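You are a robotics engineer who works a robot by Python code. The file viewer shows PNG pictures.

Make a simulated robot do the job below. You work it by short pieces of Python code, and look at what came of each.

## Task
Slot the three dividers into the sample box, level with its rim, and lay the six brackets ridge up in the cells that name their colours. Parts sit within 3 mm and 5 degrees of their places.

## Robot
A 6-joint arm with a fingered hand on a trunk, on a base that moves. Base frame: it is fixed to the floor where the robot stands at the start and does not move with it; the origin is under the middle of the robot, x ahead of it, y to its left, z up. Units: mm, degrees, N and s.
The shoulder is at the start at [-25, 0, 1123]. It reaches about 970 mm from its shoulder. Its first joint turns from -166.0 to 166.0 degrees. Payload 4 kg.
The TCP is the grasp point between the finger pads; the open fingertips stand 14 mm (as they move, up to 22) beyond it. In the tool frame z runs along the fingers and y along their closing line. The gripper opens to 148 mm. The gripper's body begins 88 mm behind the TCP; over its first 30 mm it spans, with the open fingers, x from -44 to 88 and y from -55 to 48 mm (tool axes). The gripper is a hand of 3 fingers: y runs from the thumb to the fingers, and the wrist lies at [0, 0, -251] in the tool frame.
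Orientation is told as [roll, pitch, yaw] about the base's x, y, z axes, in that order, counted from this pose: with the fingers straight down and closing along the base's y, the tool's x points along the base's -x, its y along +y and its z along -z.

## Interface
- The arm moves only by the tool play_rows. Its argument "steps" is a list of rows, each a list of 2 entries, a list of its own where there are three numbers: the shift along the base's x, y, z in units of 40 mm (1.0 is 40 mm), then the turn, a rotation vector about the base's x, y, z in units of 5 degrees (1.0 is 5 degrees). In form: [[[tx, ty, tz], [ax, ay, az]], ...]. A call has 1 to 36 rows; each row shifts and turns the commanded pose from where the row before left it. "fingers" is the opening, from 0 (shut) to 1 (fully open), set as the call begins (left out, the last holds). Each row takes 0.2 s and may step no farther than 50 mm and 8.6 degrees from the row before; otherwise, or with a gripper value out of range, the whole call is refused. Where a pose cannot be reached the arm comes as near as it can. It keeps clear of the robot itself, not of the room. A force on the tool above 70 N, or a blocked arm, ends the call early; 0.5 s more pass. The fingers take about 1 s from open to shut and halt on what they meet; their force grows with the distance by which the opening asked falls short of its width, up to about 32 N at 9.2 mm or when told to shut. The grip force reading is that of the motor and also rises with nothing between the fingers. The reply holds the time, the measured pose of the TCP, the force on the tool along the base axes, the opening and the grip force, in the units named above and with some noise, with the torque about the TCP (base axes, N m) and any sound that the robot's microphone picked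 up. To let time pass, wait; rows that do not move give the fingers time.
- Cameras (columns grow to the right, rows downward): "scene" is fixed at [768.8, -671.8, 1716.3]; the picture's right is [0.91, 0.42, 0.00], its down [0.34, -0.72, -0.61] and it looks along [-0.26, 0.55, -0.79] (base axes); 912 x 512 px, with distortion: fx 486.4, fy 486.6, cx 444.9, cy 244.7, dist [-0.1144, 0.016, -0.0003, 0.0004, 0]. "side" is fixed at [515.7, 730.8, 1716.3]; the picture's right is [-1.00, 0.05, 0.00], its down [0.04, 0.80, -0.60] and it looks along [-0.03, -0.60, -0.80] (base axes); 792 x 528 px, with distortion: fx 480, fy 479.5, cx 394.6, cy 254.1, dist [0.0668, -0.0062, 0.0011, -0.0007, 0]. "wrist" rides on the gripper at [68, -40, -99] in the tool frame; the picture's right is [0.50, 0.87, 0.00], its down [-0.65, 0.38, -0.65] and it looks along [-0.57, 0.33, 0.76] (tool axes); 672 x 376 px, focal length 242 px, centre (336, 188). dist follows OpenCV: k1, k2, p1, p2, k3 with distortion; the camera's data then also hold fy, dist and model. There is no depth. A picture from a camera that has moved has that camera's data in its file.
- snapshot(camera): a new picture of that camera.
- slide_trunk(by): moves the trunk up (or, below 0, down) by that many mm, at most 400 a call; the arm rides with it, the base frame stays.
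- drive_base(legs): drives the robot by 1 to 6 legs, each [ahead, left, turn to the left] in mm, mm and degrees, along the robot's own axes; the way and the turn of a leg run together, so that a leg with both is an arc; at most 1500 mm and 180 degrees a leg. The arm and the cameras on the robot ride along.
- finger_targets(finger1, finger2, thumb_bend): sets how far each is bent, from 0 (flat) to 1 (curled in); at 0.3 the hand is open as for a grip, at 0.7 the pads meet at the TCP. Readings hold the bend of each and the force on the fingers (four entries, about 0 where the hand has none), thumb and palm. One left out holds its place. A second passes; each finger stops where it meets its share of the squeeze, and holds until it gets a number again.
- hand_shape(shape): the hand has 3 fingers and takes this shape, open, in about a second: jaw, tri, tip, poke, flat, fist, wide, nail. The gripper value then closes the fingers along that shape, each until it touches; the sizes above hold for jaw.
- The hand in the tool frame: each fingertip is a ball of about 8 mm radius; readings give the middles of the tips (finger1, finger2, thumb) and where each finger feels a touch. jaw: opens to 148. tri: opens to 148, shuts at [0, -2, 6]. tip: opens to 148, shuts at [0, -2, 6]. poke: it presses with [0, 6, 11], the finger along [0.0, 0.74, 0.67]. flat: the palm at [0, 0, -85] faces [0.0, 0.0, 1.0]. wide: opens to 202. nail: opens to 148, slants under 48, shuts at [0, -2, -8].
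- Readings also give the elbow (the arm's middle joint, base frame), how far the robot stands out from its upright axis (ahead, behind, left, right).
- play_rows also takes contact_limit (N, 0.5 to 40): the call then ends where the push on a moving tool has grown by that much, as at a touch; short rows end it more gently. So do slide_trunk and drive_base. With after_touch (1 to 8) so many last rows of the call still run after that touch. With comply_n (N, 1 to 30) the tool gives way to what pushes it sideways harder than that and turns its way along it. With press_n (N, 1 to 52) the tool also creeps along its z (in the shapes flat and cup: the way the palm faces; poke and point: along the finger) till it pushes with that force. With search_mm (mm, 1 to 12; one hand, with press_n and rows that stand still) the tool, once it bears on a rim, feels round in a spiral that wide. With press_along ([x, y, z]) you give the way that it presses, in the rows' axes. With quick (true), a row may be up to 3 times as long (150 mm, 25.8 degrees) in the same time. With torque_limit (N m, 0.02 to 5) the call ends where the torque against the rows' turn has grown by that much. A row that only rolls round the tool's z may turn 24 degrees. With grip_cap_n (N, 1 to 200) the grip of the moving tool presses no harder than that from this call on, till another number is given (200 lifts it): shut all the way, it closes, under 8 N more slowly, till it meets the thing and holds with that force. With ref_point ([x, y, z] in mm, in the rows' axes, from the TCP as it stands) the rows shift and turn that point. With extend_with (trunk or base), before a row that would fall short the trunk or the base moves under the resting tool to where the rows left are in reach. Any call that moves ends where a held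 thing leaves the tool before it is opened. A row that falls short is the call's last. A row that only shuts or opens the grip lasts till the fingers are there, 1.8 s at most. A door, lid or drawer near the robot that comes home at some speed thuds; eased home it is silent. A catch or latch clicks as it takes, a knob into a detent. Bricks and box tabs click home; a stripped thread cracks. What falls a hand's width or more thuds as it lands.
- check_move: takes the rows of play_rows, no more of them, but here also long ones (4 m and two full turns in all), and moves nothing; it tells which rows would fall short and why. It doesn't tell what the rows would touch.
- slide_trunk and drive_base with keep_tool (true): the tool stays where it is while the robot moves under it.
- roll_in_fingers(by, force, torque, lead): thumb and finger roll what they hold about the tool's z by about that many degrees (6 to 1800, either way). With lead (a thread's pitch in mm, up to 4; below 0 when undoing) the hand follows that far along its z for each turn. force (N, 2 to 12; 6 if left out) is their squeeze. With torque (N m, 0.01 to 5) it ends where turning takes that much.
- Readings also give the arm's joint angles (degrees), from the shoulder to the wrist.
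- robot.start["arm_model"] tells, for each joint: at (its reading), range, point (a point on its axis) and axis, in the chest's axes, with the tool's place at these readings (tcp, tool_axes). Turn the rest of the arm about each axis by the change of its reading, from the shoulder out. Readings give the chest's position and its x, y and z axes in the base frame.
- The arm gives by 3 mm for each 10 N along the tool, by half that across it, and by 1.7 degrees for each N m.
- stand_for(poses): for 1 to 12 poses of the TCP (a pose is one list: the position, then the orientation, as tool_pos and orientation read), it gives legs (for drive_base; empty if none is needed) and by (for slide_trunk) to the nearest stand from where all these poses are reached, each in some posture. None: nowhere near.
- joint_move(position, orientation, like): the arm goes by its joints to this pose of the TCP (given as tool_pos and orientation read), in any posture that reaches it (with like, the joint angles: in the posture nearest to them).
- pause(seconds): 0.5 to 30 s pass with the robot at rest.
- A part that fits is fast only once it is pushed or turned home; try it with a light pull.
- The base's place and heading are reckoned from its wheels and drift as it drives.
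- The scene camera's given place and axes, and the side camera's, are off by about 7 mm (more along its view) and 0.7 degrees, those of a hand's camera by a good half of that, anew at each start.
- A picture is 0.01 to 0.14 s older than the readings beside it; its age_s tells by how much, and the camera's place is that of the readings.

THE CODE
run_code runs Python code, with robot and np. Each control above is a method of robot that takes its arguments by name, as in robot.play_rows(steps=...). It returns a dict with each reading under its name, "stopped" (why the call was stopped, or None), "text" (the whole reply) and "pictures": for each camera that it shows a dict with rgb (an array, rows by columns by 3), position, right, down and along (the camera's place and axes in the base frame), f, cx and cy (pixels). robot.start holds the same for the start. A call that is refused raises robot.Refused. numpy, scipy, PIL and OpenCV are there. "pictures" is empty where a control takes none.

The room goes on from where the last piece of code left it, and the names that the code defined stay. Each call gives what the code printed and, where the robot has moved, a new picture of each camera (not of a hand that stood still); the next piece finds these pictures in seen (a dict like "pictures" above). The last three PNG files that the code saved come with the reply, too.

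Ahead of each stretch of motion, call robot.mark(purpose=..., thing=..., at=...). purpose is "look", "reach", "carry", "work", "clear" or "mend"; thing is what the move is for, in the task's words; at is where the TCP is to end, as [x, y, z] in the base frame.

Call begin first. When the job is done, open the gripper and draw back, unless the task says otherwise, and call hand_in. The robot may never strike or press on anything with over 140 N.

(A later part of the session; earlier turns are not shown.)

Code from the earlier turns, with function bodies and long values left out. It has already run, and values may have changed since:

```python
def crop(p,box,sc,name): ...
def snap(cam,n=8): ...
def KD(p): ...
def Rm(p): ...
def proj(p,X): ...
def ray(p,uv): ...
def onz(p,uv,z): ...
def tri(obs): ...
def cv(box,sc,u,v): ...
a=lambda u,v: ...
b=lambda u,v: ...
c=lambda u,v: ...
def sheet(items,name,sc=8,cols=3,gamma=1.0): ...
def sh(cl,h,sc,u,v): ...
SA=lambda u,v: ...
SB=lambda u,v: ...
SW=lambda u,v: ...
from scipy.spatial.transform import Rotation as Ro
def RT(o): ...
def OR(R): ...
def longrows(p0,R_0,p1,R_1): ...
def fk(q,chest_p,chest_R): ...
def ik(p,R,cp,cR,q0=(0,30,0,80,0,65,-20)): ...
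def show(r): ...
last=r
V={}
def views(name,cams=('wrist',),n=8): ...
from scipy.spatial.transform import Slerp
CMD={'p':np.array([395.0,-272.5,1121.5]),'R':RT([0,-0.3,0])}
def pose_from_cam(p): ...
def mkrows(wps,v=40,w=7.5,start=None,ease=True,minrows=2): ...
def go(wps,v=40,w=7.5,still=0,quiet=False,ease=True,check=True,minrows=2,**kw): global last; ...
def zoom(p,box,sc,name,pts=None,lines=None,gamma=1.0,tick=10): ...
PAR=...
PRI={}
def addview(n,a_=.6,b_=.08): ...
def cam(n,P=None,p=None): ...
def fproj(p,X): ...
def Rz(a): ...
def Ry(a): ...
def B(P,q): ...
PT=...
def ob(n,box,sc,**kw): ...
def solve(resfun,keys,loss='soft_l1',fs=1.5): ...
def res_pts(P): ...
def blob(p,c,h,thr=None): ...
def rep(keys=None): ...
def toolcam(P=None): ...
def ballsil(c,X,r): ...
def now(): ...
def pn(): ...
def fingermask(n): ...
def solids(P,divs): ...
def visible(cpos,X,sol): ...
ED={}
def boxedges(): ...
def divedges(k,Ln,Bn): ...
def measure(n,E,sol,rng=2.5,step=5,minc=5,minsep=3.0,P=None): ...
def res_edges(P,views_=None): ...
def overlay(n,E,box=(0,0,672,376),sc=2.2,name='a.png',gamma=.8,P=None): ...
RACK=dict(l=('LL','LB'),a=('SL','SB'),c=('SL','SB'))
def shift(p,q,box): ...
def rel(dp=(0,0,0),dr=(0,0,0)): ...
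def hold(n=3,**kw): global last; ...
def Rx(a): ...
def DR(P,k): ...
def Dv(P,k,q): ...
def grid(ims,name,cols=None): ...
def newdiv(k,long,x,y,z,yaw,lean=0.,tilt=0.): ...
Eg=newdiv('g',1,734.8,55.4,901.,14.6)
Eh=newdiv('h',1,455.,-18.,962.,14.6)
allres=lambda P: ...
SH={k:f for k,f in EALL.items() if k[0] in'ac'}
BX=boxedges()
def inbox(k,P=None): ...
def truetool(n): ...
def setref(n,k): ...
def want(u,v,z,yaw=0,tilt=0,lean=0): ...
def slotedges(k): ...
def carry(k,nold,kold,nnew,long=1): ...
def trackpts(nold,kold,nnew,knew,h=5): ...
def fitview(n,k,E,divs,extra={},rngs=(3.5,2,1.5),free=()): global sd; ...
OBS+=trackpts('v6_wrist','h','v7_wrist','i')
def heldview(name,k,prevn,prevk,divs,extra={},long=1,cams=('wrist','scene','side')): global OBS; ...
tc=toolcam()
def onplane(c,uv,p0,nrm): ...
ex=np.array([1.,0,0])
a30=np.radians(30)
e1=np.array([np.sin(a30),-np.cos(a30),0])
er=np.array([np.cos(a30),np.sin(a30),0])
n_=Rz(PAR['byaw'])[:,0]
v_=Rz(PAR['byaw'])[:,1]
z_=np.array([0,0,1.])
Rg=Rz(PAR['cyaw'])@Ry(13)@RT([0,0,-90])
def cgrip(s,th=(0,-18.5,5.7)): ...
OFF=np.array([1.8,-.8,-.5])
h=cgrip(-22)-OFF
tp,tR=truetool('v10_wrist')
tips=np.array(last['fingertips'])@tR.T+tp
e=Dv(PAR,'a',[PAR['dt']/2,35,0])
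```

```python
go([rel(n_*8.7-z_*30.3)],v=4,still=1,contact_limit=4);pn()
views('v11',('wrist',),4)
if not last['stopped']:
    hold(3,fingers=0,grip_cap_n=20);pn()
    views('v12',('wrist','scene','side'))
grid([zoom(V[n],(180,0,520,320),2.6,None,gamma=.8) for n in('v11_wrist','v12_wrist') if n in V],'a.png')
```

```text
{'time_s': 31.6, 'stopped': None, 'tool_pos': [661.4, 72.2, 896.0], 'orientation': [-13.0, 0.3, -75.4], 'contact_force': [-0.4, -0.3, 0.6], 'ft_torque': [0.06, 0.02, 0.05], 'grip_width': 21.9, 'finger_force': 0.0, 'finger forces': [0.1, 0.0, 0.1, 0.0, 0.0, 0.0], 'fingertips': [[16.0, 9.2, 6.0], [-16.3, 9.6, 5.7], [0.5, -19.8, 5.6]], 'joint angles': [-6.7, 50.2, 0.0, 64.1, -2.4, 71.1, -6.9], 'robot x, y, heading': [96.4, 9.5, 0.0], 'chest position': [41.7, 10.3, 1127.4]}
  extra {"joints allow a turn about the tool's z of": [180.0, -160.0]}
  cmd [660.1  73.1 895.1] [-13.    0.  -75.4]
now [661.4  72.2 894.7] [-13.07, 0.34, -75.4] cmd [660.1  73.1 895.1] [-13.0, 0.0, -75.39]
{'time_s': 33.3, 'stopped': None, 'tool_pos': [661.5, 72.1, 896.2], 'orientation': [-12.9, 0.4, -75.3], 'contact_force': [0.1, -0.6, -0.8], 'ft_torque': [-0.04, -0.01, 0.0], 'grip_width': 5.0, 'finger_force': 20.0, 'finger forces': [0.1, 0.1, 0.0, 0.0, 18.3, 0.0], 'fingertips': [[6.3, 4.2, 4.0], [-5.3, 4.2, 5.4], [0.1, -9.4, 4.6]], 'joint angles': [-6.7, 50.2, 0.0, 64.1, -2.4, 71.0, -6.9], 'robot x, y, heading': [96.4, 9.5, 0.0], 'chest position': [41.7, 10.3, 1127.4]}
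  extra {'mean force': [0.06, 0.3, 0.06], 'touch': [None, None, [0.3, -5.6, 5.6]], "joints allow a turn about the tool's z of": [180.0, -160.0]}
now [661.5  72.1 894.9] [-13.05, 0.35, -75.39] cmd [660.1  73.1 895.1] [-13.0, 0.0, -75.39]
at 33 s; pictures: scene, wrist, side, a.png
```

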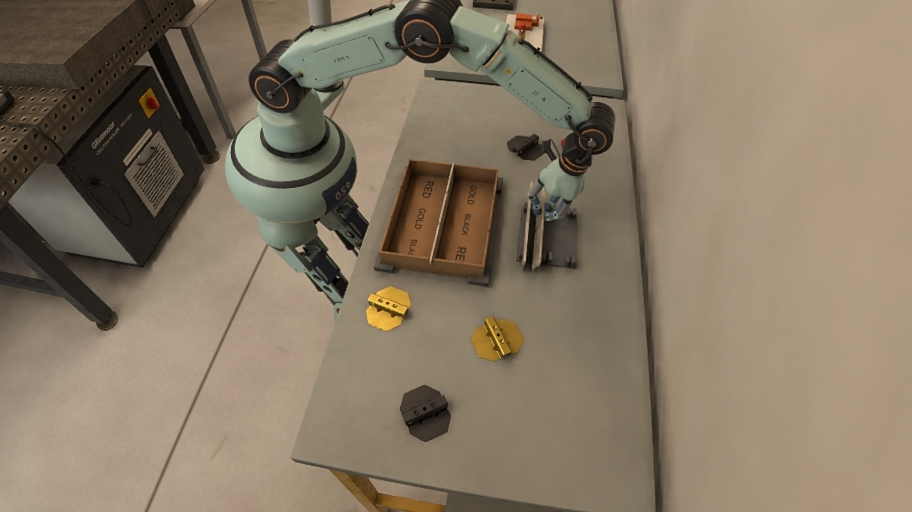

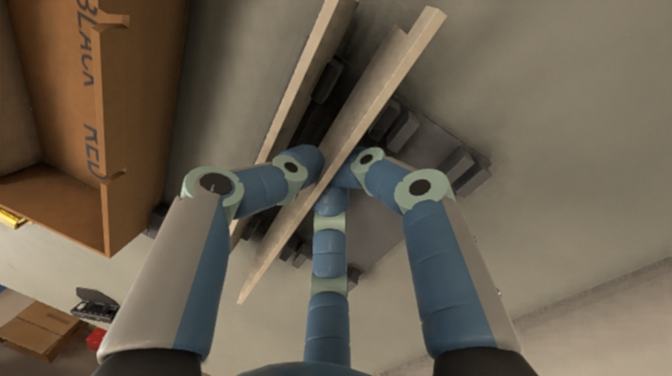

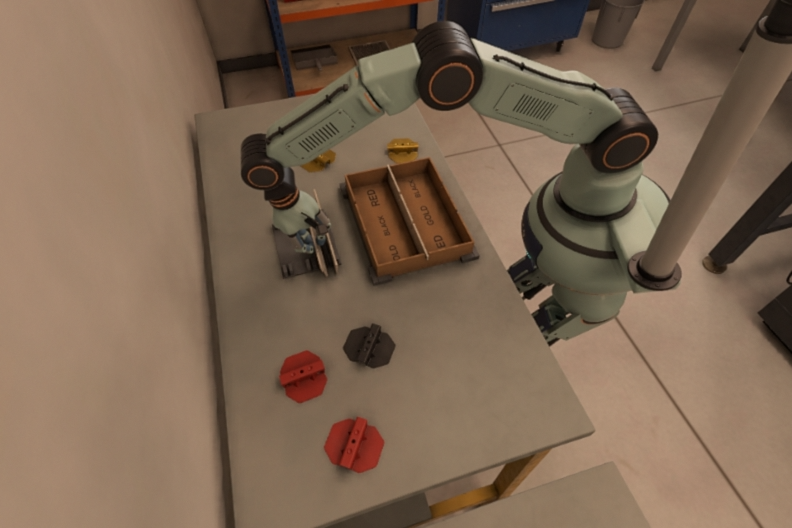

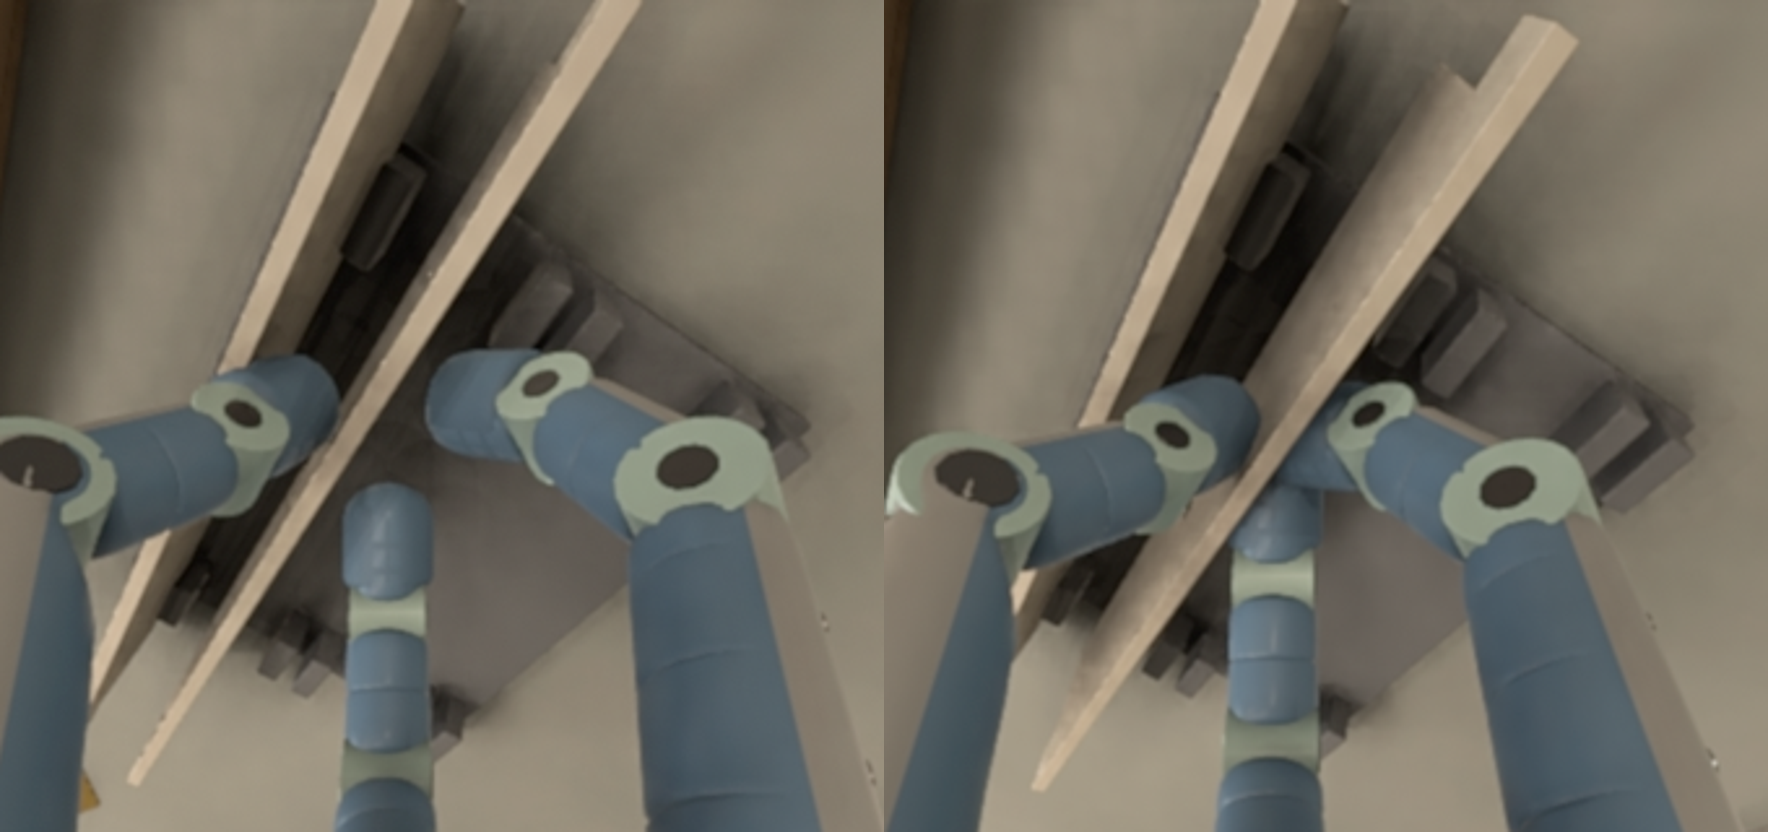

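```python
MC=V['v6_wrist']['mask']
robot.mark(purpose='carry',thing='short divider',at=[500,-55,893])
Rv=Rz(PAR['byaw'])@RT([0,0,-90])
Rh=Slerp([0,1],Ro.from_matrix([CMD['R'],Rv]))
go([(CMD['p']+z_*12,CMD['R']),(CMD['p']+z_*45,Rh(.6).as_matrix())],v=10,w=3,still=1);pn()
views('v13',('wrist',),6)
grid([zoom(V[n],(200,0,480,320),3,None,gamma=.8) for n in('v12_wrist','v13_wrist') if n in V],'a.png')
```

```text
{'time_s': 35.2, 'stopped': None, 'tool_pos': [663.2, 71.5, 938.3], 'orientation': [-5.2, 0.2, -75.3], 'contact_force': [0.2, -0.4, 0.0], 'ft_torque': [0.03, -0.01, -0.01], 'grip_width': 5.0, 'finger_force': 20.1, 'finger forces': [0.0, 0.0, 0.0, 0.1, 18.7, 0.1], 'fingertips': [[6.3, 4.2, 4.0], [-5.3, 4.2, 5.4], [0.1, -9.4, 4.6]], 'joint angles': [-6.3, 40.8, 0.0, 73.9, -1.5, 62.8, -7.7], 'robot x, y, heading': [96.4, 9.5, 0.0], 'chest position': [41.7, 10.3, 1127.4]}
  extra {'touch': [None, None, [-0.4, -4.7, 5.0]], "joints allow a turn about the tool's z of": [180.0, -160.0]}
  cmd [660.1  73.1 940.1] [ -5.2  -0.  -75.4]
now [662.7  71.9 940.2] [-5.15, 0.26, -75.21] cmd [660.1  73.1 940.1] [-5.2, -0.0, -75.43]
at 35 s; pictures: scene, wrist, side, a.png
```

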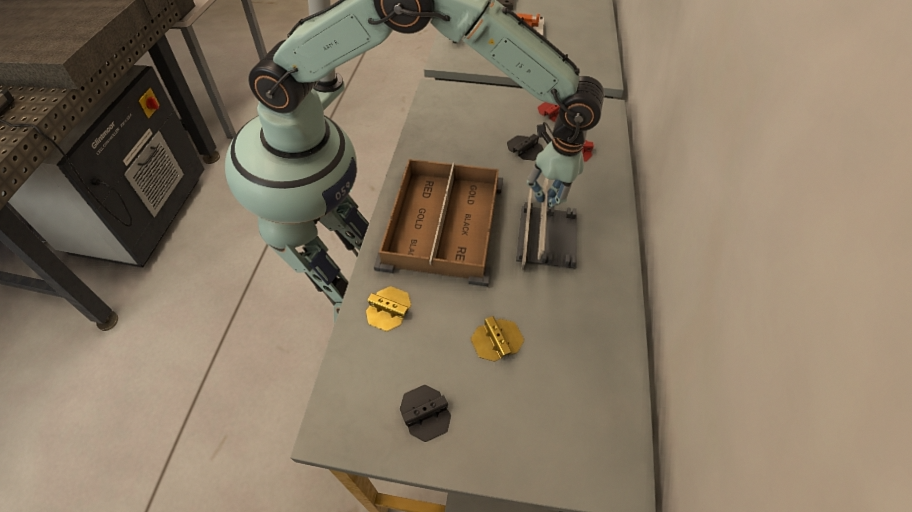

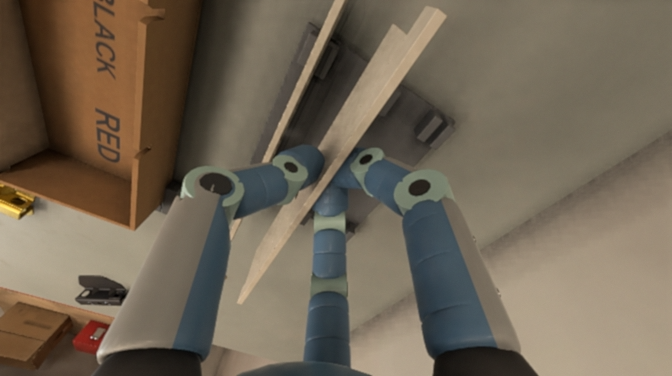

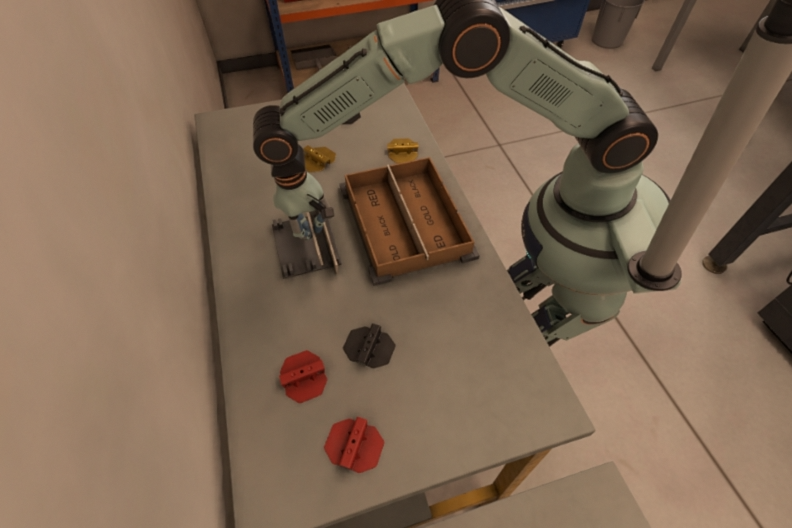

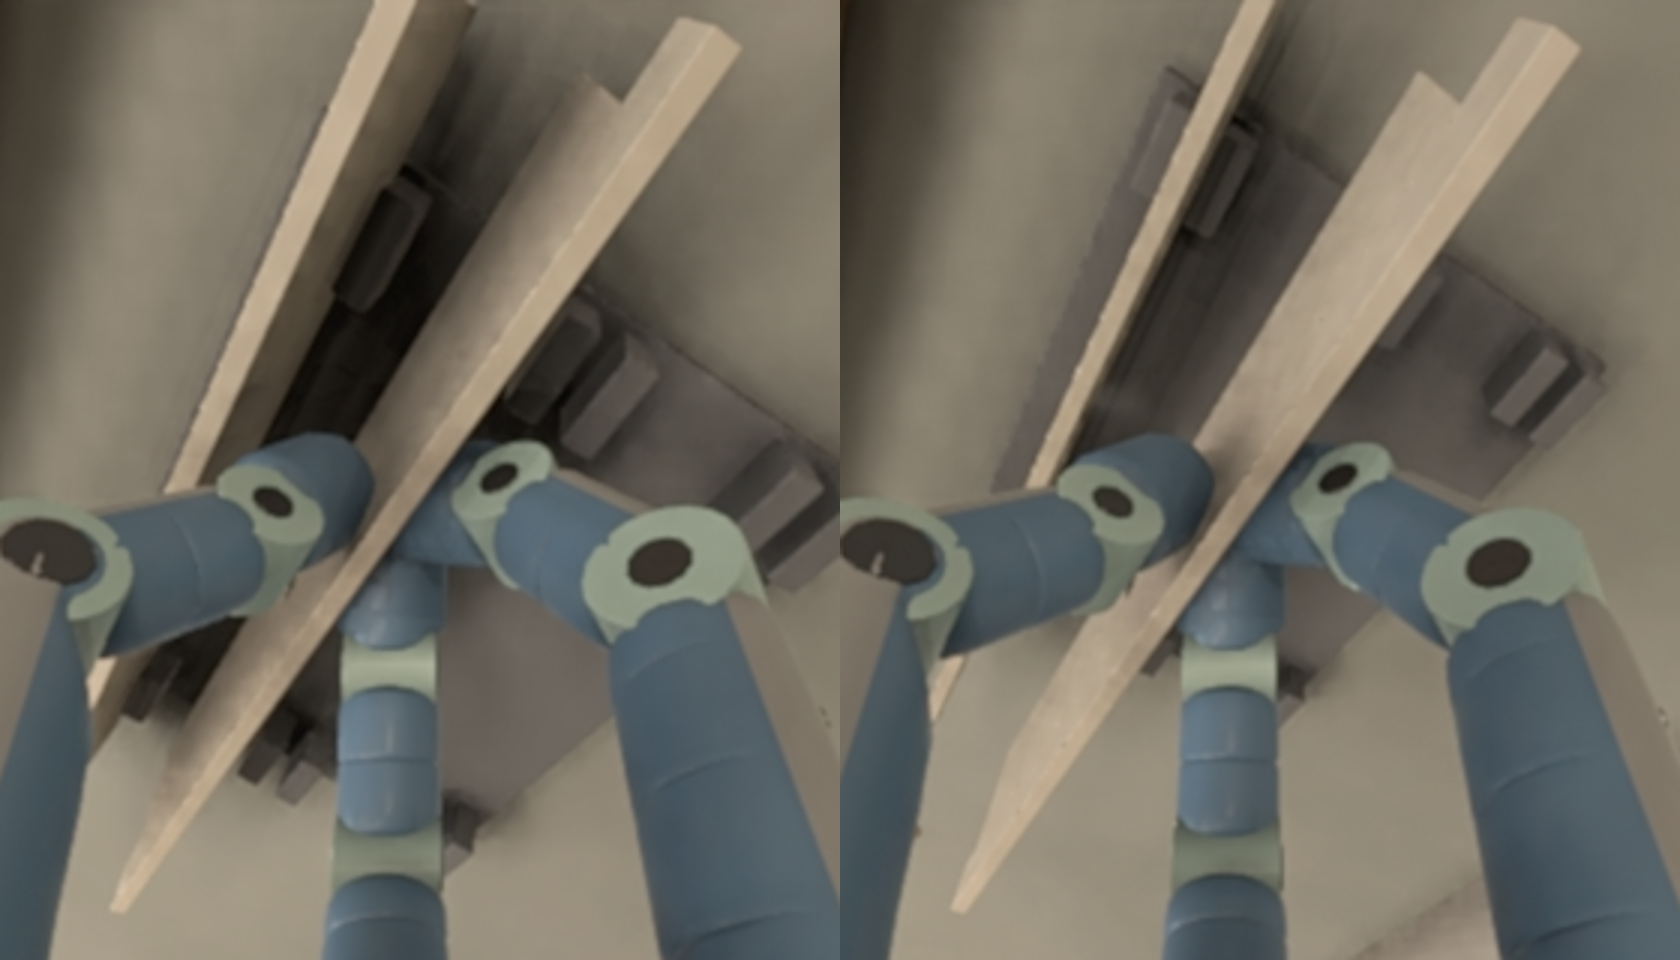

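```python
V['v13_wrist']['mask']=MC;addview('v13_wrist',.9,.1)
p_,R_=pose_from_cam(V['v13_wrist']);o=p_+R_@[-35,-3,-6]
Em=newdiv('m',0,*o,14.6,5.)
ob('v13_wrist',(200-280,0),3,mLf=(1582,48),mLn=(1553,24),mLen=(1520,16),mLin=(1460,104),mLbn=(1421,70),mRf=(963,914),mRn=(950,908))
ks=['m'+a for a in('x','y','z','yaw','lean','tilt')];sd=solve(res_pts,ks)
fitview('v13_wrist','m',Em,dict(m=RACK['a'],a=RACK['a'],k=RACK['l']),{k:f for k,f in SH.items() if k[:2]=='at'},rngs=(2.5,1.5))
tp,tR=truetool('v13_wrist');print('in tool',[(PT['m'+q](PAR)-tp)@tR for q in('Lm','Rm','Lbm','Rbm')])
print([(o[1],(fproj(cam(o[0]),PT[o[1]](PAR))[0]-o[2]).round(1).tolist()) for o in OBS if o[0]=='v13_wrist'])
setref('v13_wrist','m')
t1=want(0,-PAR['pitch']/2,58,-90);print(t1[0],OR(t1[1]))
sl=Slerp([0,1],Ro.from_matrix([CMD['R'],t1[1]]));p0=CMD['p'].copy()
def mid(s,z): q=p0+(t1[0]-p0)*s;q[2]=z;return q
go([(mid(.03,968),sl(.04).as_matrix()),(mid(.5,978),sl(.5).as_matrix()),(mid(.96,968),sl(.97).as_matrix()),t1],v=28,w=6,still=3);pn()
E=heldview('v14','n','v13_wrist','m',dict(a=RACK['a'],k=RACK['l']),divedges('k','LL','LB'),long=0)
overlay('v14_wrist',{**BX,**E,**divedges('k','LL','LB')})
```

```text
v13_wrist_0=0.55(0.27) v13_wrist_1=0.41(0.58) v13_wrist_2=1.06(0.28) v13_wrist_3=-0.04(0.07) v13_wrist_4=-0.03(0.09) v13_wrist_5=0.08(0.04) mx=668.96(0.17) my=37.11(0.54) mz=947.00(0.58) myaw=14.64(0.08) mlean=2.99(0.19) mtilt=0.76(0.27)
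rms 0.38494211815017193
in tool [array([80.4, -3.7, -6.6]), array([-151.3,   -4.5,   -4.3]), array([70.6, -2. , 42. ]), array([-140.6,   -2.7,   44. ])]
[('mLf', [0.1, 0.0]), ('mLn', [-0.1, -0.3]), ('mLen', [-0.2, -0.4]), ('mLin', [0.1, 0.4]), ('mLbn', [-1.0, 0.1]), ('mRf', [0.3, -0.5]), ('mRn', [-0.1, 0.3])]
[498.4 -58.1 951.3] [  -2.2   -0.8 -165.6]
{'time_s': 39.4, 'stopped': None, 'tool_pos': [498.1, -58.1, 950.6], 'orientation': [-2.1, -0.4, -165.4], 'contact_force': [0.4, 0.4, -0.3], 'ft_torque': [0.0, 0.01, 0.02], 'grip_width': 5.0, 'finger_force': 19.8, 'finger forces': [0.0, 0.0, 0.1, 0.0, 18.7, 0.0], 'fingertips': [[6.3, 4.2, 4.0], [-5.3, 4.2, 5.4], [0.1, -9.4, 4.6]], 'joint angles': [10.5, 17.5, 0.0, 116.1, 4.9, 40.2, 61.3], 'robot x, y, heading': [96.4, 9.5, 0.0], 'chest position': [41.7, 10.2, 1127.4]}
  extra {'mean force': [0.12, 0.24, 0.14], 'touch': [None, None, [0.1, -4.5, 4.4]], "joints allow a turn about the tool's z of": [110.0, -230.0]}
  cmd [498.4 -58.1 951.3] [  -2.2   -0.8 -165.6]
now [498.9 -57.7 949.4] [-2.06, -0.45, -165.45] cmd [498.4 -58.1 951.3] [-2.21, -0.76, -165.57]
[('mLf', [-33.3, 34.1]), ('mLn', [-4.4, 191.1]), ('mLen', [42.1, 154.9]), ('mLin', [86.1, 127.5]), ('mLbn', [-18.1, 35.3]), ('mRf', [-0.6, -4.3]), ('mRn', [1.1, -3.5])]
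v14_wrist_0=0.94(0.18) v14_wrist_1=-2.37(0.30) v14_wrist_2=0.42(0.14) v14_wrist_3=0.16(0.05) v14_wrist_4=0.08(0.05) v14_wrist_5=-0.09(0.03) nx=472.71(5.81) ny=-63.00(2.06) nz=955.19(2.00) nyaw=-75.84(0.19) nlean=0.48(0.33) ntilt=-0.41(0.63)
rms 0.6414974563059572
n centre in box [6.36, -47.85, 54.68] yaw -90.38 tilt -0.41 lean 0.48
   Rem [-109.55, -46.97, 42.32]
   Lem [122.08, -48.5, 40.67]
   Rbm [-99.57, -46.74, 6.97]
   Lbm [111.6, -48.13, 5.46]
at 39 s; pictures: scene, wrist, side, a.png
```

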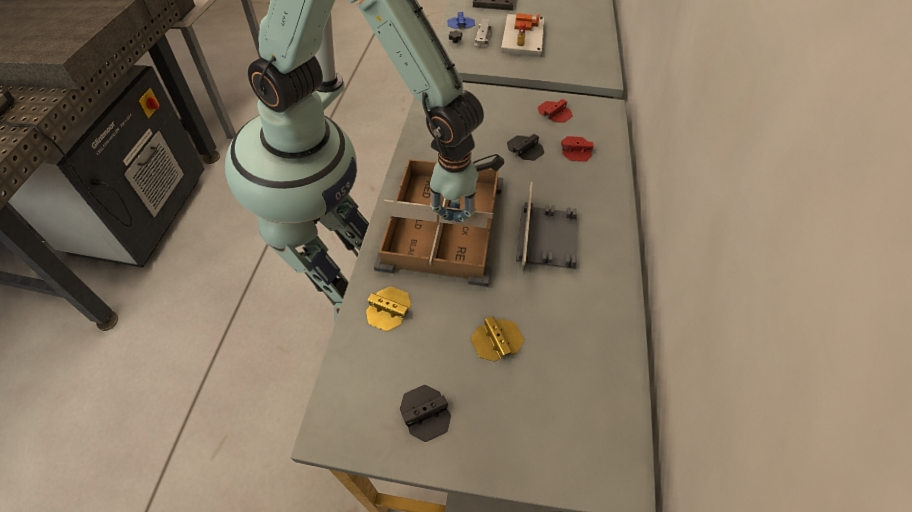

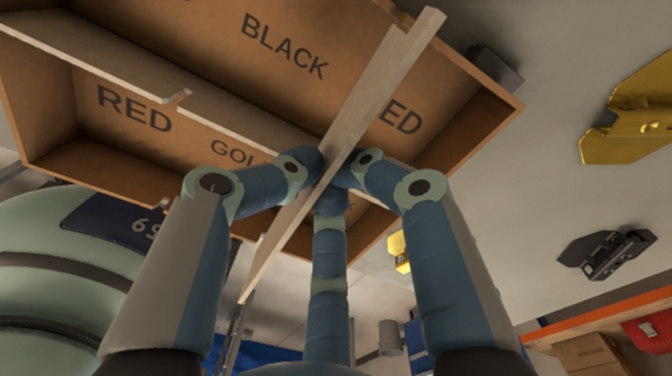

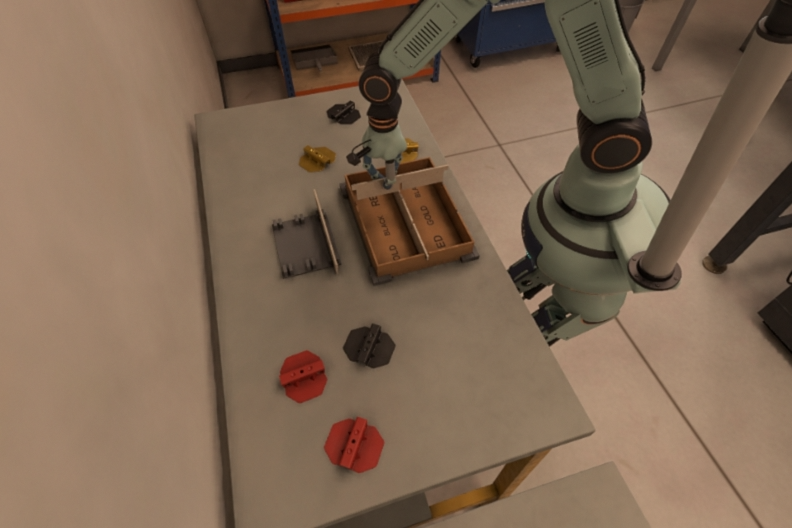

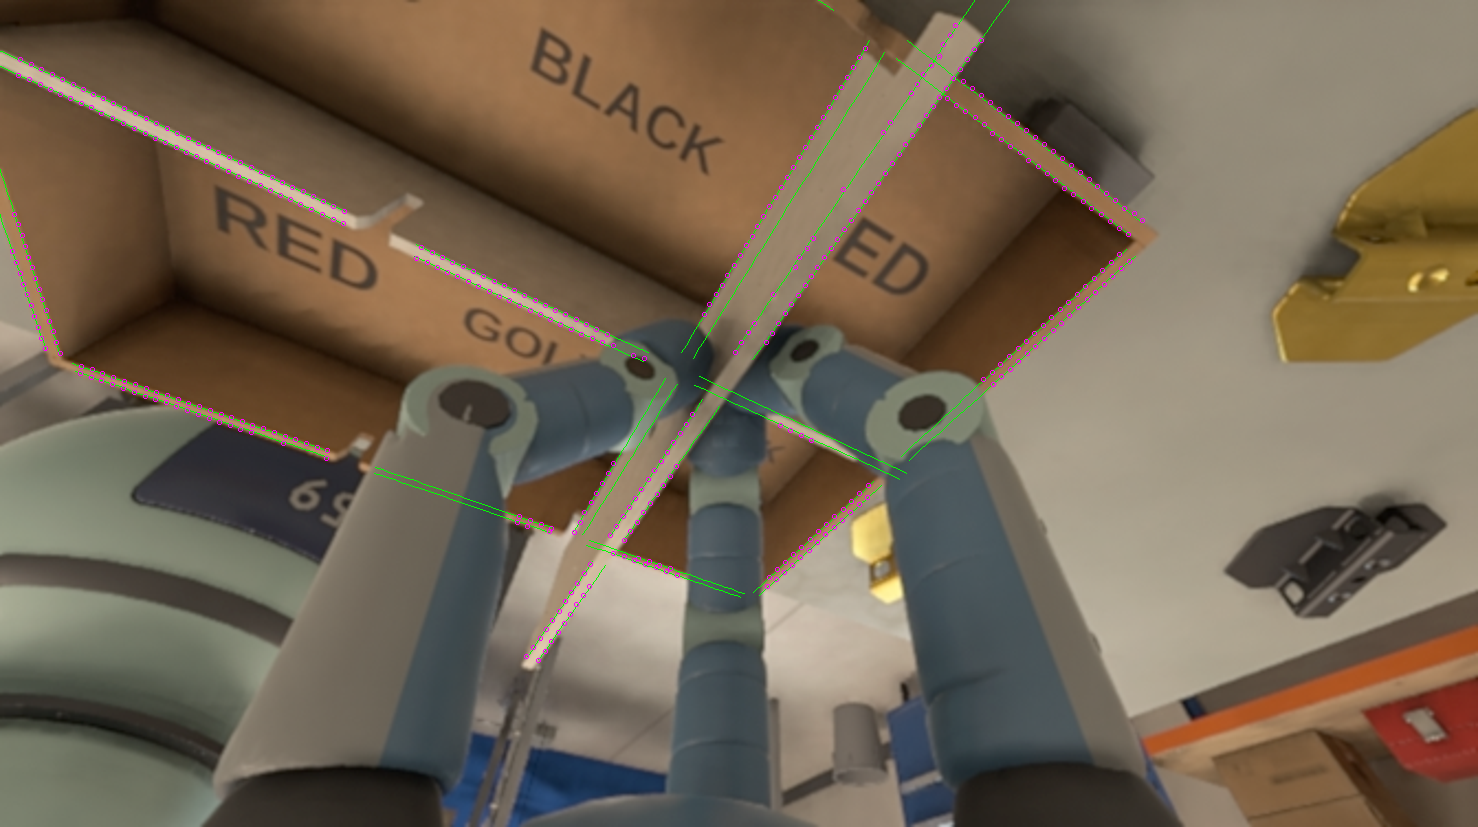

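```python
OBS[:]=[o for o in OBS if o[0]!='v14_wrist']
grid([zoom(V['v14_wrist'],(370,0,460,70),9,None,gamma=.8),zoom(V['v14_wrist'],(215,225,290,315),9,None,gamma=.8),zoom(V['v14_wrist'],(140,70,220,130),9,None,gamma=.8),zoom(V['v13_wrist'],(370,0,460,70),9,None,gamma=.8)],'a.png',2)
```

```text
at 39 s; pictures: a.png
```

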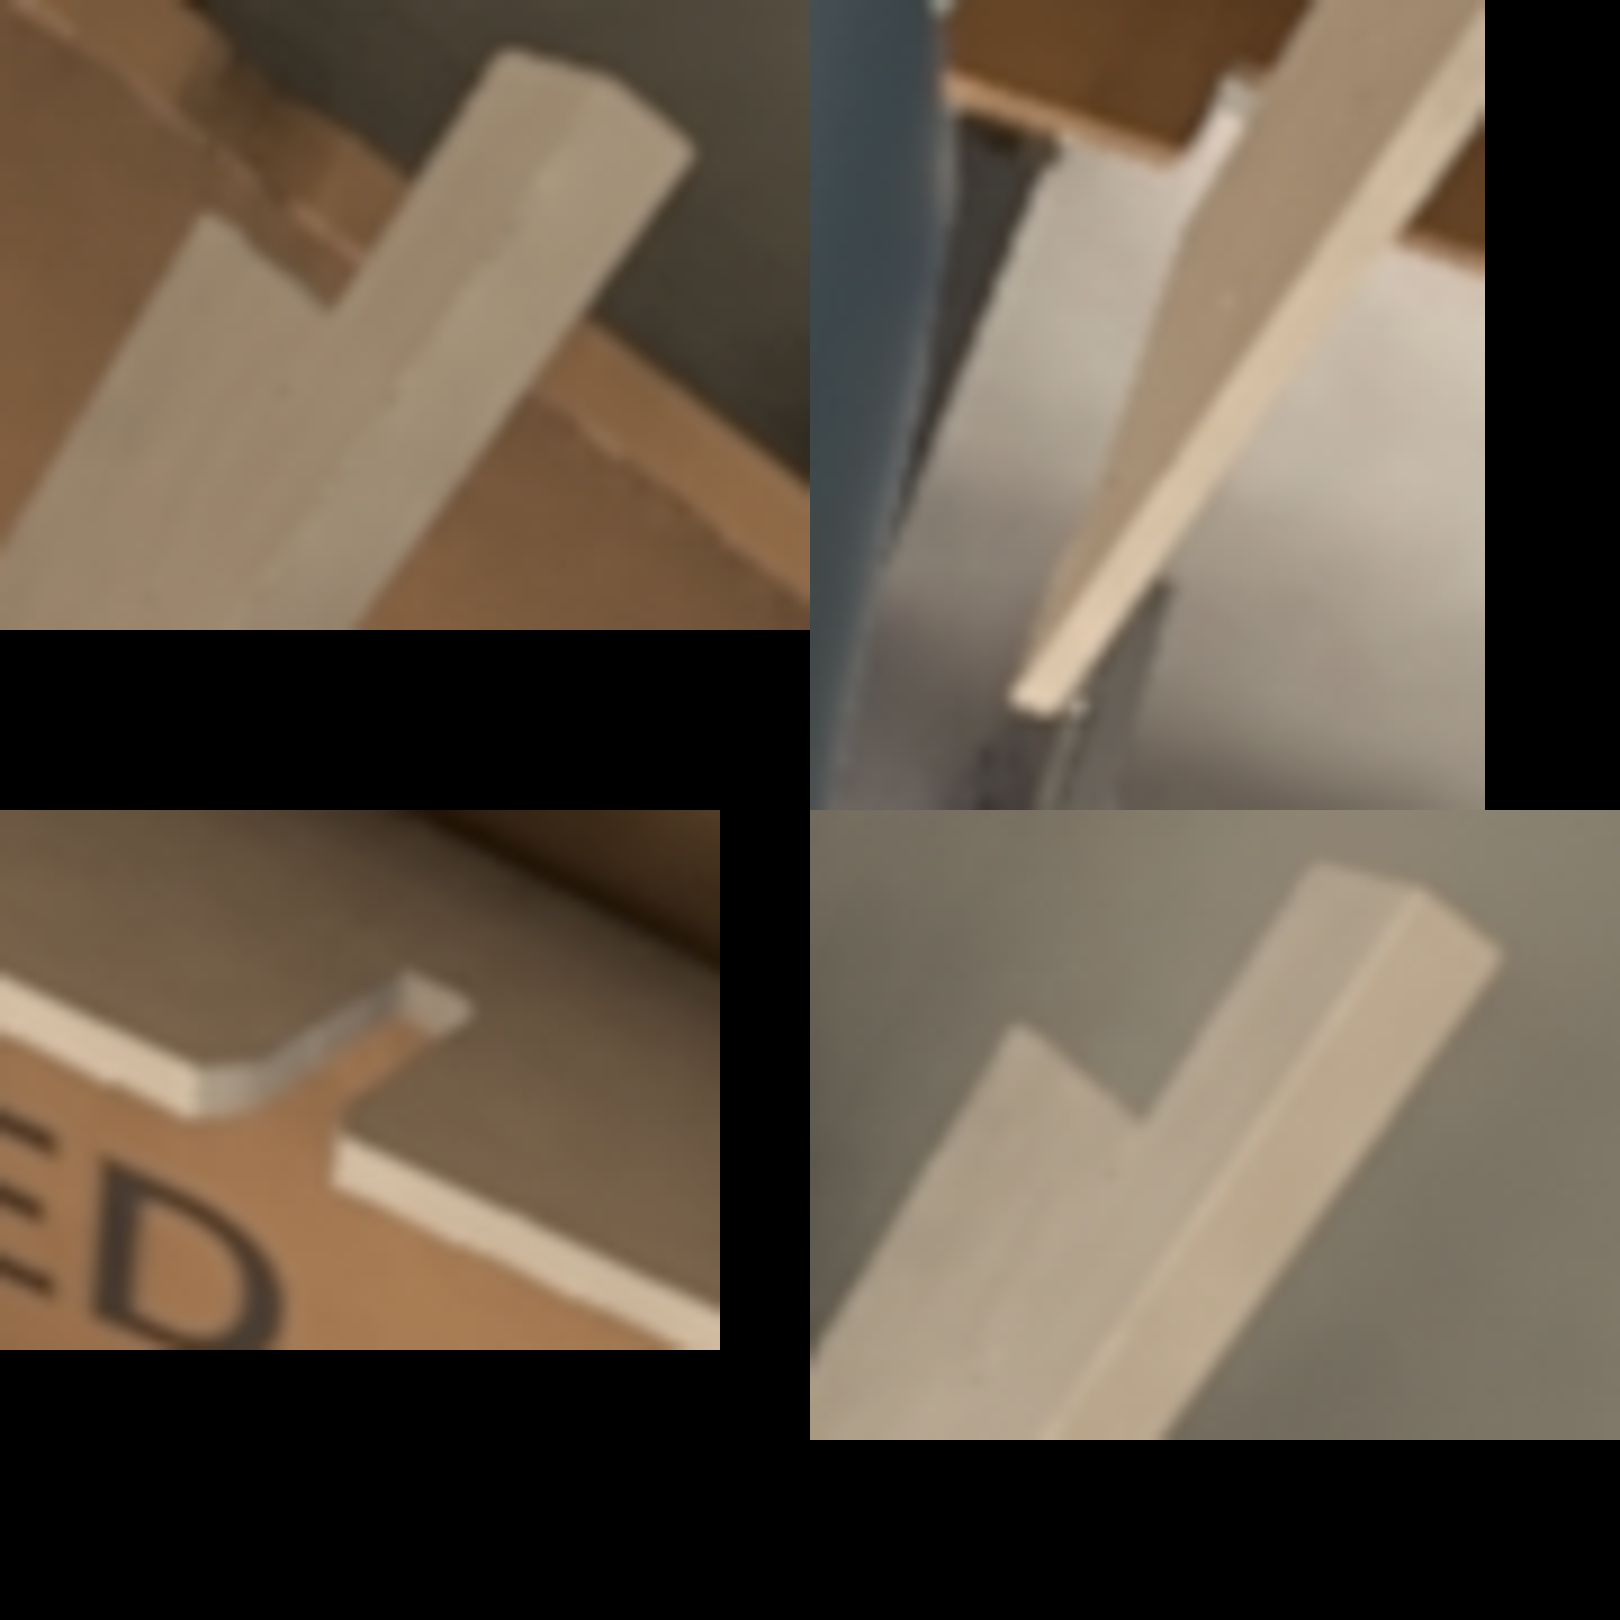

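```python
def endedges(k):
    E={}
    for s in(-1,1):
        E[f'{k}et{s}']=lambda P,s=s:Dv(P,k,[[x,s*P['SL']/2,0] for x in(-.9,.9)])
    E[f'{k}ee']=lambda P:Dv(P,k,[[-P['dt']/2,P['SL']/2,z] for z in(-3,-P['eH']+3)])
    E[f'{k}eb']=lambda P:Dv(P,k,[[-P['dt']/2,P['SB']/2,z] for z in(-P['eH']-6,-P['dH']+6)])
    E[f'{k}eu']=lambda P:Dv(P,k,[[-P['dt']/2,y,-P['eH']] for y in(P['SB']/2+2,P['SL']/2-2)])
    return E
ob('v14_wrist',(370,0),9,nLf=(698,152),nLn=(610,77),nLen=(504,46),nLin=(330,317),nLbn=(205,208))
ob('v14_wrist',(215-90,225),9,nRf=(1050,719),nRn=(1008,702))
ob('v14_wrist',(140,70-90),9,ksL2f=(199,1068),ksL2n=(190,1119),ksL1f=(340,1133),ksL1n=(331,1183),kdL2f=(408,970),kdL1f=(474,1009))
ob('v14_wrist',(0,0),2.2,FRo=(1159,234),NLo=(52,362))
KE=divedges('k','LL','LB');En={**E,**endedges('n')}
sd=solve(res_pts,['n'+a for a in('x','y','z','yaw','lean','tilt')])
fitview('v14_wrist','n',En,dict(n=RACK['a'],a=RACK['a'],k=RACK['l']),KE,rngs=(2,1.5));inbox('n')
sd=solve(allres,list(PAR));rep([k for k in PAR if '_' not in k and k[0] not in'ghijm']);inbox('n');inbox('k');print({k:round(float(PAR[k]),2) for k in PAR if '_' in k and k[-1] in'012'})
print('inner half W',PAR['W']/2-PAR['t'],'notch v',-PAR['pitch']/2)
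overlay('v14_wrist',{**BX,**En,**KE},box=(120,0,560,320),sc=3.5)
```

```text
v14_wrist_0=1.63(0.15) v14_wrist_1=-3.79(0.23) v14_wrist_2=-0.06(0.13) v14_wrist_3=0.37(0.05) v14_wrist_4=0.25(0.05) v14_wrist_5=-0.16(0.03) nx=464.57(0.15) ny=-65.88(0.18) nz=955.59(0.43) nyaw=-75.67(0.07) nlean=0.56(0.15) ntilt=0.18(0.22)
rms 0.5466537084214371
n centre in box [-2.24, -48.59, 55.08] yaw -90.21 tilt 0.18 lean 0.56
   Rem [-118.02, -48.03, 41.53]
   Lem [113.62, -48.89, 42.26]
   Rbm [-107.68, -47.72, 6.28]
   Lbm [103.5, -48.51, 6.95]
bx=454.43(0.50) by=-18.16(0.49) byaw=14.55(0.11) bz=900.76(1.05) L=285.79(0.48) W=219.93(0.36) t=3.93(0.03) H=47.51(1.07) pitch=94.27(0.23) lx=735.64(0.54) ly=55.50(0.63) lyaw=14.60(0.12) lz=901.50(1.08) llean=-0.48(0.50) LL=297.92(0.64) LB=277.04(0.69) dH=48.04(0.20) dt=4.12(0.02) eH=13.30(0.18) ax=638.46(0.47) ay=30.05(0.52) ayaw=14.59(0.11) alean=-0.58(0.15) cx=658.77(0.48) cy=36.14(0.54) cyaw=14.61(0.11) clean=-0.00(0.10) SL=231.24(0.45) SB=211.16(0.42) scene0=-4.30(3.53) scene1=-2.68(3.43) scene2=2.79(2.55) scene3=0.23(0.18) scene4=-0.03(0.19) scene5=-0.86(0.14) side0=-1.19(3.93) side1=-4.89(4.31) side2=-6.88(2.84) side3=0.11(0.23) side4=-0.03(0.21) side5=0.15(0.16) wrist0=4.50(0.43) wrist1=-0.84(0.76) wrist2=0.80(0.81) wrist3=-0.22(0.04) wrist4=0.03(0.07) wrist5=-0.49(0.09) lmouth=9.54(0.08) sw=5.32(0.11) sdp=23.50(0.20) kx=453.97(0.49) ky=-17.49(0.51) kz=900.51(1.07) kyaw=14.58(0.11) klean=-0.20(0.11) ktilt=-0.14(0.08) cz=901.63(1.06) ctilt=0.02(0.03) az=901.61(1.06) atilt=-0.01(0.03) nx=464.23(0.52) ny=-64.71(0.52) nz=956.23(1.13) nyaw=-75.59(0.14) nlean=0.39(0.16) ntilt=0.20(0.22)
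n centre in box [-2.2, -47.52, 55.46] yaw -90.14 tilt 0.2 lean 0.39
   Rem [-117.77, -47.15, 41.76]
   Lem [113.46, -47.72, 42.57]
   Rbm [-107.61, -46.94, 7.05]
   Lbm [103.55, -47.46, 7.79]
k centre in box [-0.28, 0.76, -0.25] yaw 0.04 tilt -0.14 lean -0.2
   Rem [-0.14, -148.24, -13.18]
   Lem [-0.33, 149.68, -13.93]
   Rbm [-0.03, -137.88, -47.94]
   Lbm [-0.2, 139.16, -48.64]
{'s0_wrist_0': -8.18, 's0_wrist_1': 0.9, 's0_wrist_2': 4.1, 'v1_wrist_0': 0.67, 'v1_wrist_1': 1.16, 'v1_wrist_2': -0.2, 'v2_wrist_0': -0.56, 'v2_wrist_1': -0.23, 'v2_wrist_2': -0.69, 'v3_wrist_0': -0.33, 'v3_wrist_1': -0.32, 'v3_wrist_2': 0.02, 'v4_wrist_0': 0.06, 'v4_wrist_1': 1.58, 'v4_wrist_2': 0.15, 'v5_wrist_0': 0.42, 'v5_wrist_1': -0.2, 'v5_wrist_2': 1.17, 'v6_wrist_0': -0.1, 'v6_wrist_1': -0.19, 'v6_wrist_2': -1.23, 'v7_wrist_0': -0.67, 'v7_wrist_1': -0.01, 'v7_wrist_2': 0.28, 'v8_wrist_0': -0.24, 'v8_wrist_1': -0.55, 'v8_wrist_2': 0.05, 'v9_wrist_0': -0.43, 'v9_wrist_1': -0.74, 'v9_wrist_2': -1.13, 'v10_wrist_0': 0.77, 'v10_wrist_1': 0.51, 'v10_wrist_2': 0.6, 'v13_wrist_0': 0.34, 'v13_wrist_1': 0.4, 'v13_wrist_2': 0.85, 'v14_wrist_0': 0.48, 'v14_wrist_1': -2.01, 'v14_wrist_2': 0.22}
inner half W 106.03736383052676 notch v -47.13673336457704
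at 39 s; pictures: a.png
```

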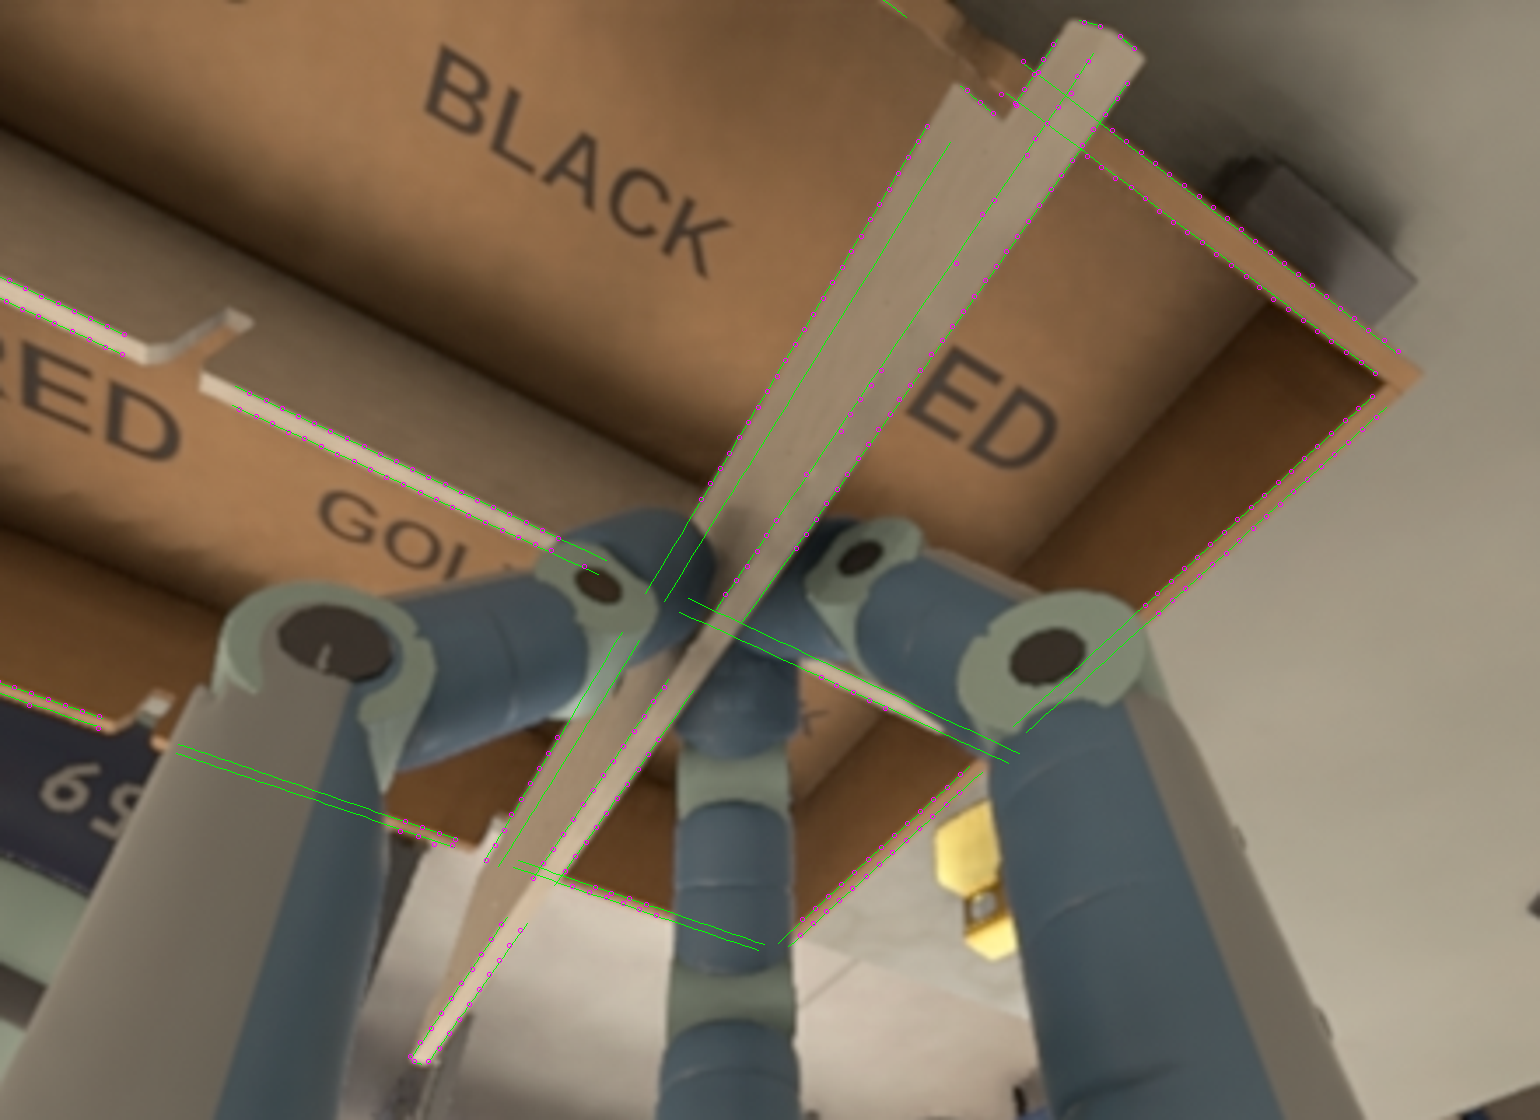

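```python
def heldview2(name,k,prevn,prevk,divs,extra={},cams=('wrist','scene','side'),rngs=(3,2,1.5)):
    views(name,cams);n=name+'_wrist';V[n]['mask']=MC;addview(n,1.2,.15)
    for i in range(6):PAR[f'{n}_{i}']=PAR[f'{prevn}_{i}']
    p0,R0_=truetool(prevn);p1,R1=truetool(n);Rd=R1@R0_.T;o=p1+Rd@(Dv(PAR,prevk,[0,0,0])-p0);yaw,tilt,lean=Ro.from_matrix(Rd@DR(PAR,prevk)).as_euler('ZXY',degrees=True)
    E=newdiv(k,0,*o,yaw,lean,tilt);E.update(endedges(k))
    # the divider is measured where it was in the last picture; the box by its own edges
    for rg in rngs:
        ED[n]=measure(n,{**BX,**E,**extra},solids(PAR,{k:RACK['a'],**divs}),rng=rg)
        ks=[f'{n}_{i}' for i in range(6)]+[k+a for a in('x','y','z','yaw','lean','tilt')]
        global sd
        sd=solve(lambda P:res_edges(P,[n]),ks)
    rep(ks);print('rms',np.sqrt((res_edges(PAR,[n])**2).mean()),[e for e in ED[n] if e.startswith(k+'e')]);inbox(k);return E
setref('v14_wrist','n')
go([want(.2,-47,52,-90),want(.2,-47,39,-90)],v=4,w=1,still=2,contact_limit=3);pn()
E=heldview2('v15','o','v14_wrist','n',dict(k=RACK['l']),KE)
overlay('v15_wrist',{**BX,**E,**KE},box=(120,0,560,320),sc=3.5)
```

```text
{'time_s': 41.4, 'stopped': None, 'tool_pos': [501.2, -58.1, 935.6], 'orientation': [-1.8, -0.7, -165.4], 'contact_force': [-0.1, -0.3, -0.6], 'ft_torque': [-0.03, 0.04, 0.01], 'grip_width': 5.0, 'finger_force': 20.0, 'finger forces': [0.0, 0.0, 0.0, 0.0, 18.8, 0.0], 'fingertips': [[6.3, 4.2, 4.0], [-5.3, 4.2, 5.4], [0.1, -9.4, 4.6]], 'joint angles': [10.1, 19.6, 0.0, 116.0, 4.3, 38.2, 62.0], 'robot x, y, heading': [96.4, 9.5, 0.0], 'chest position': [41.6, 10.3, 1127.4]}
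  extra {'mean force': [0.78, 0.0, -0.26], 'touch': [None, None, [0.0, -4.9, 4.9]], "joints allow a turn about the tool's z of": [110.0, -230.0]}
  cmd [500.5 -56.9 934.7] [  -1.8   -1.  -165.4]
now [501.7 -57.4 933.5] [-1.73, -0.69, -165.39] cmd [500.5 -56.9 934.7] [-1.82, -0.96, -165.43]
v15_wrist_0=-1.12(0.16) v15_wrist_1=-0.00(0.27) v15_wrist_2=1.55(0.18) v15_wrist_3=-0.07(0.05) v15_wrist_4=-0.39(0.05) v15_wrist_5=0.17(0.05) ox=466.62(0.21) oy=-63.24(0.26) oz=940.46(0.66) oyaw=-75.36(0.11) olean=0.02(0.19) otilt=0.16(0.33)
rms 0.42288269764515124 ['oet-1', 'oet1', 'oee', 'oeb', 'oeu']
o centre in box [0.47, -46.7, 39.7] yaw -89.91 tilt 0.16 lean 0.02
   Rem [-115.11, -46.88, 26.08]
   Lem [116.13, -46.52, 26.71]
   Rbm [-104.97, -46.85, -8.63]
   Lbm [106.18, -46.52, -8.06]
at 41 s; pictures: scene, wrist, side, a.png
```

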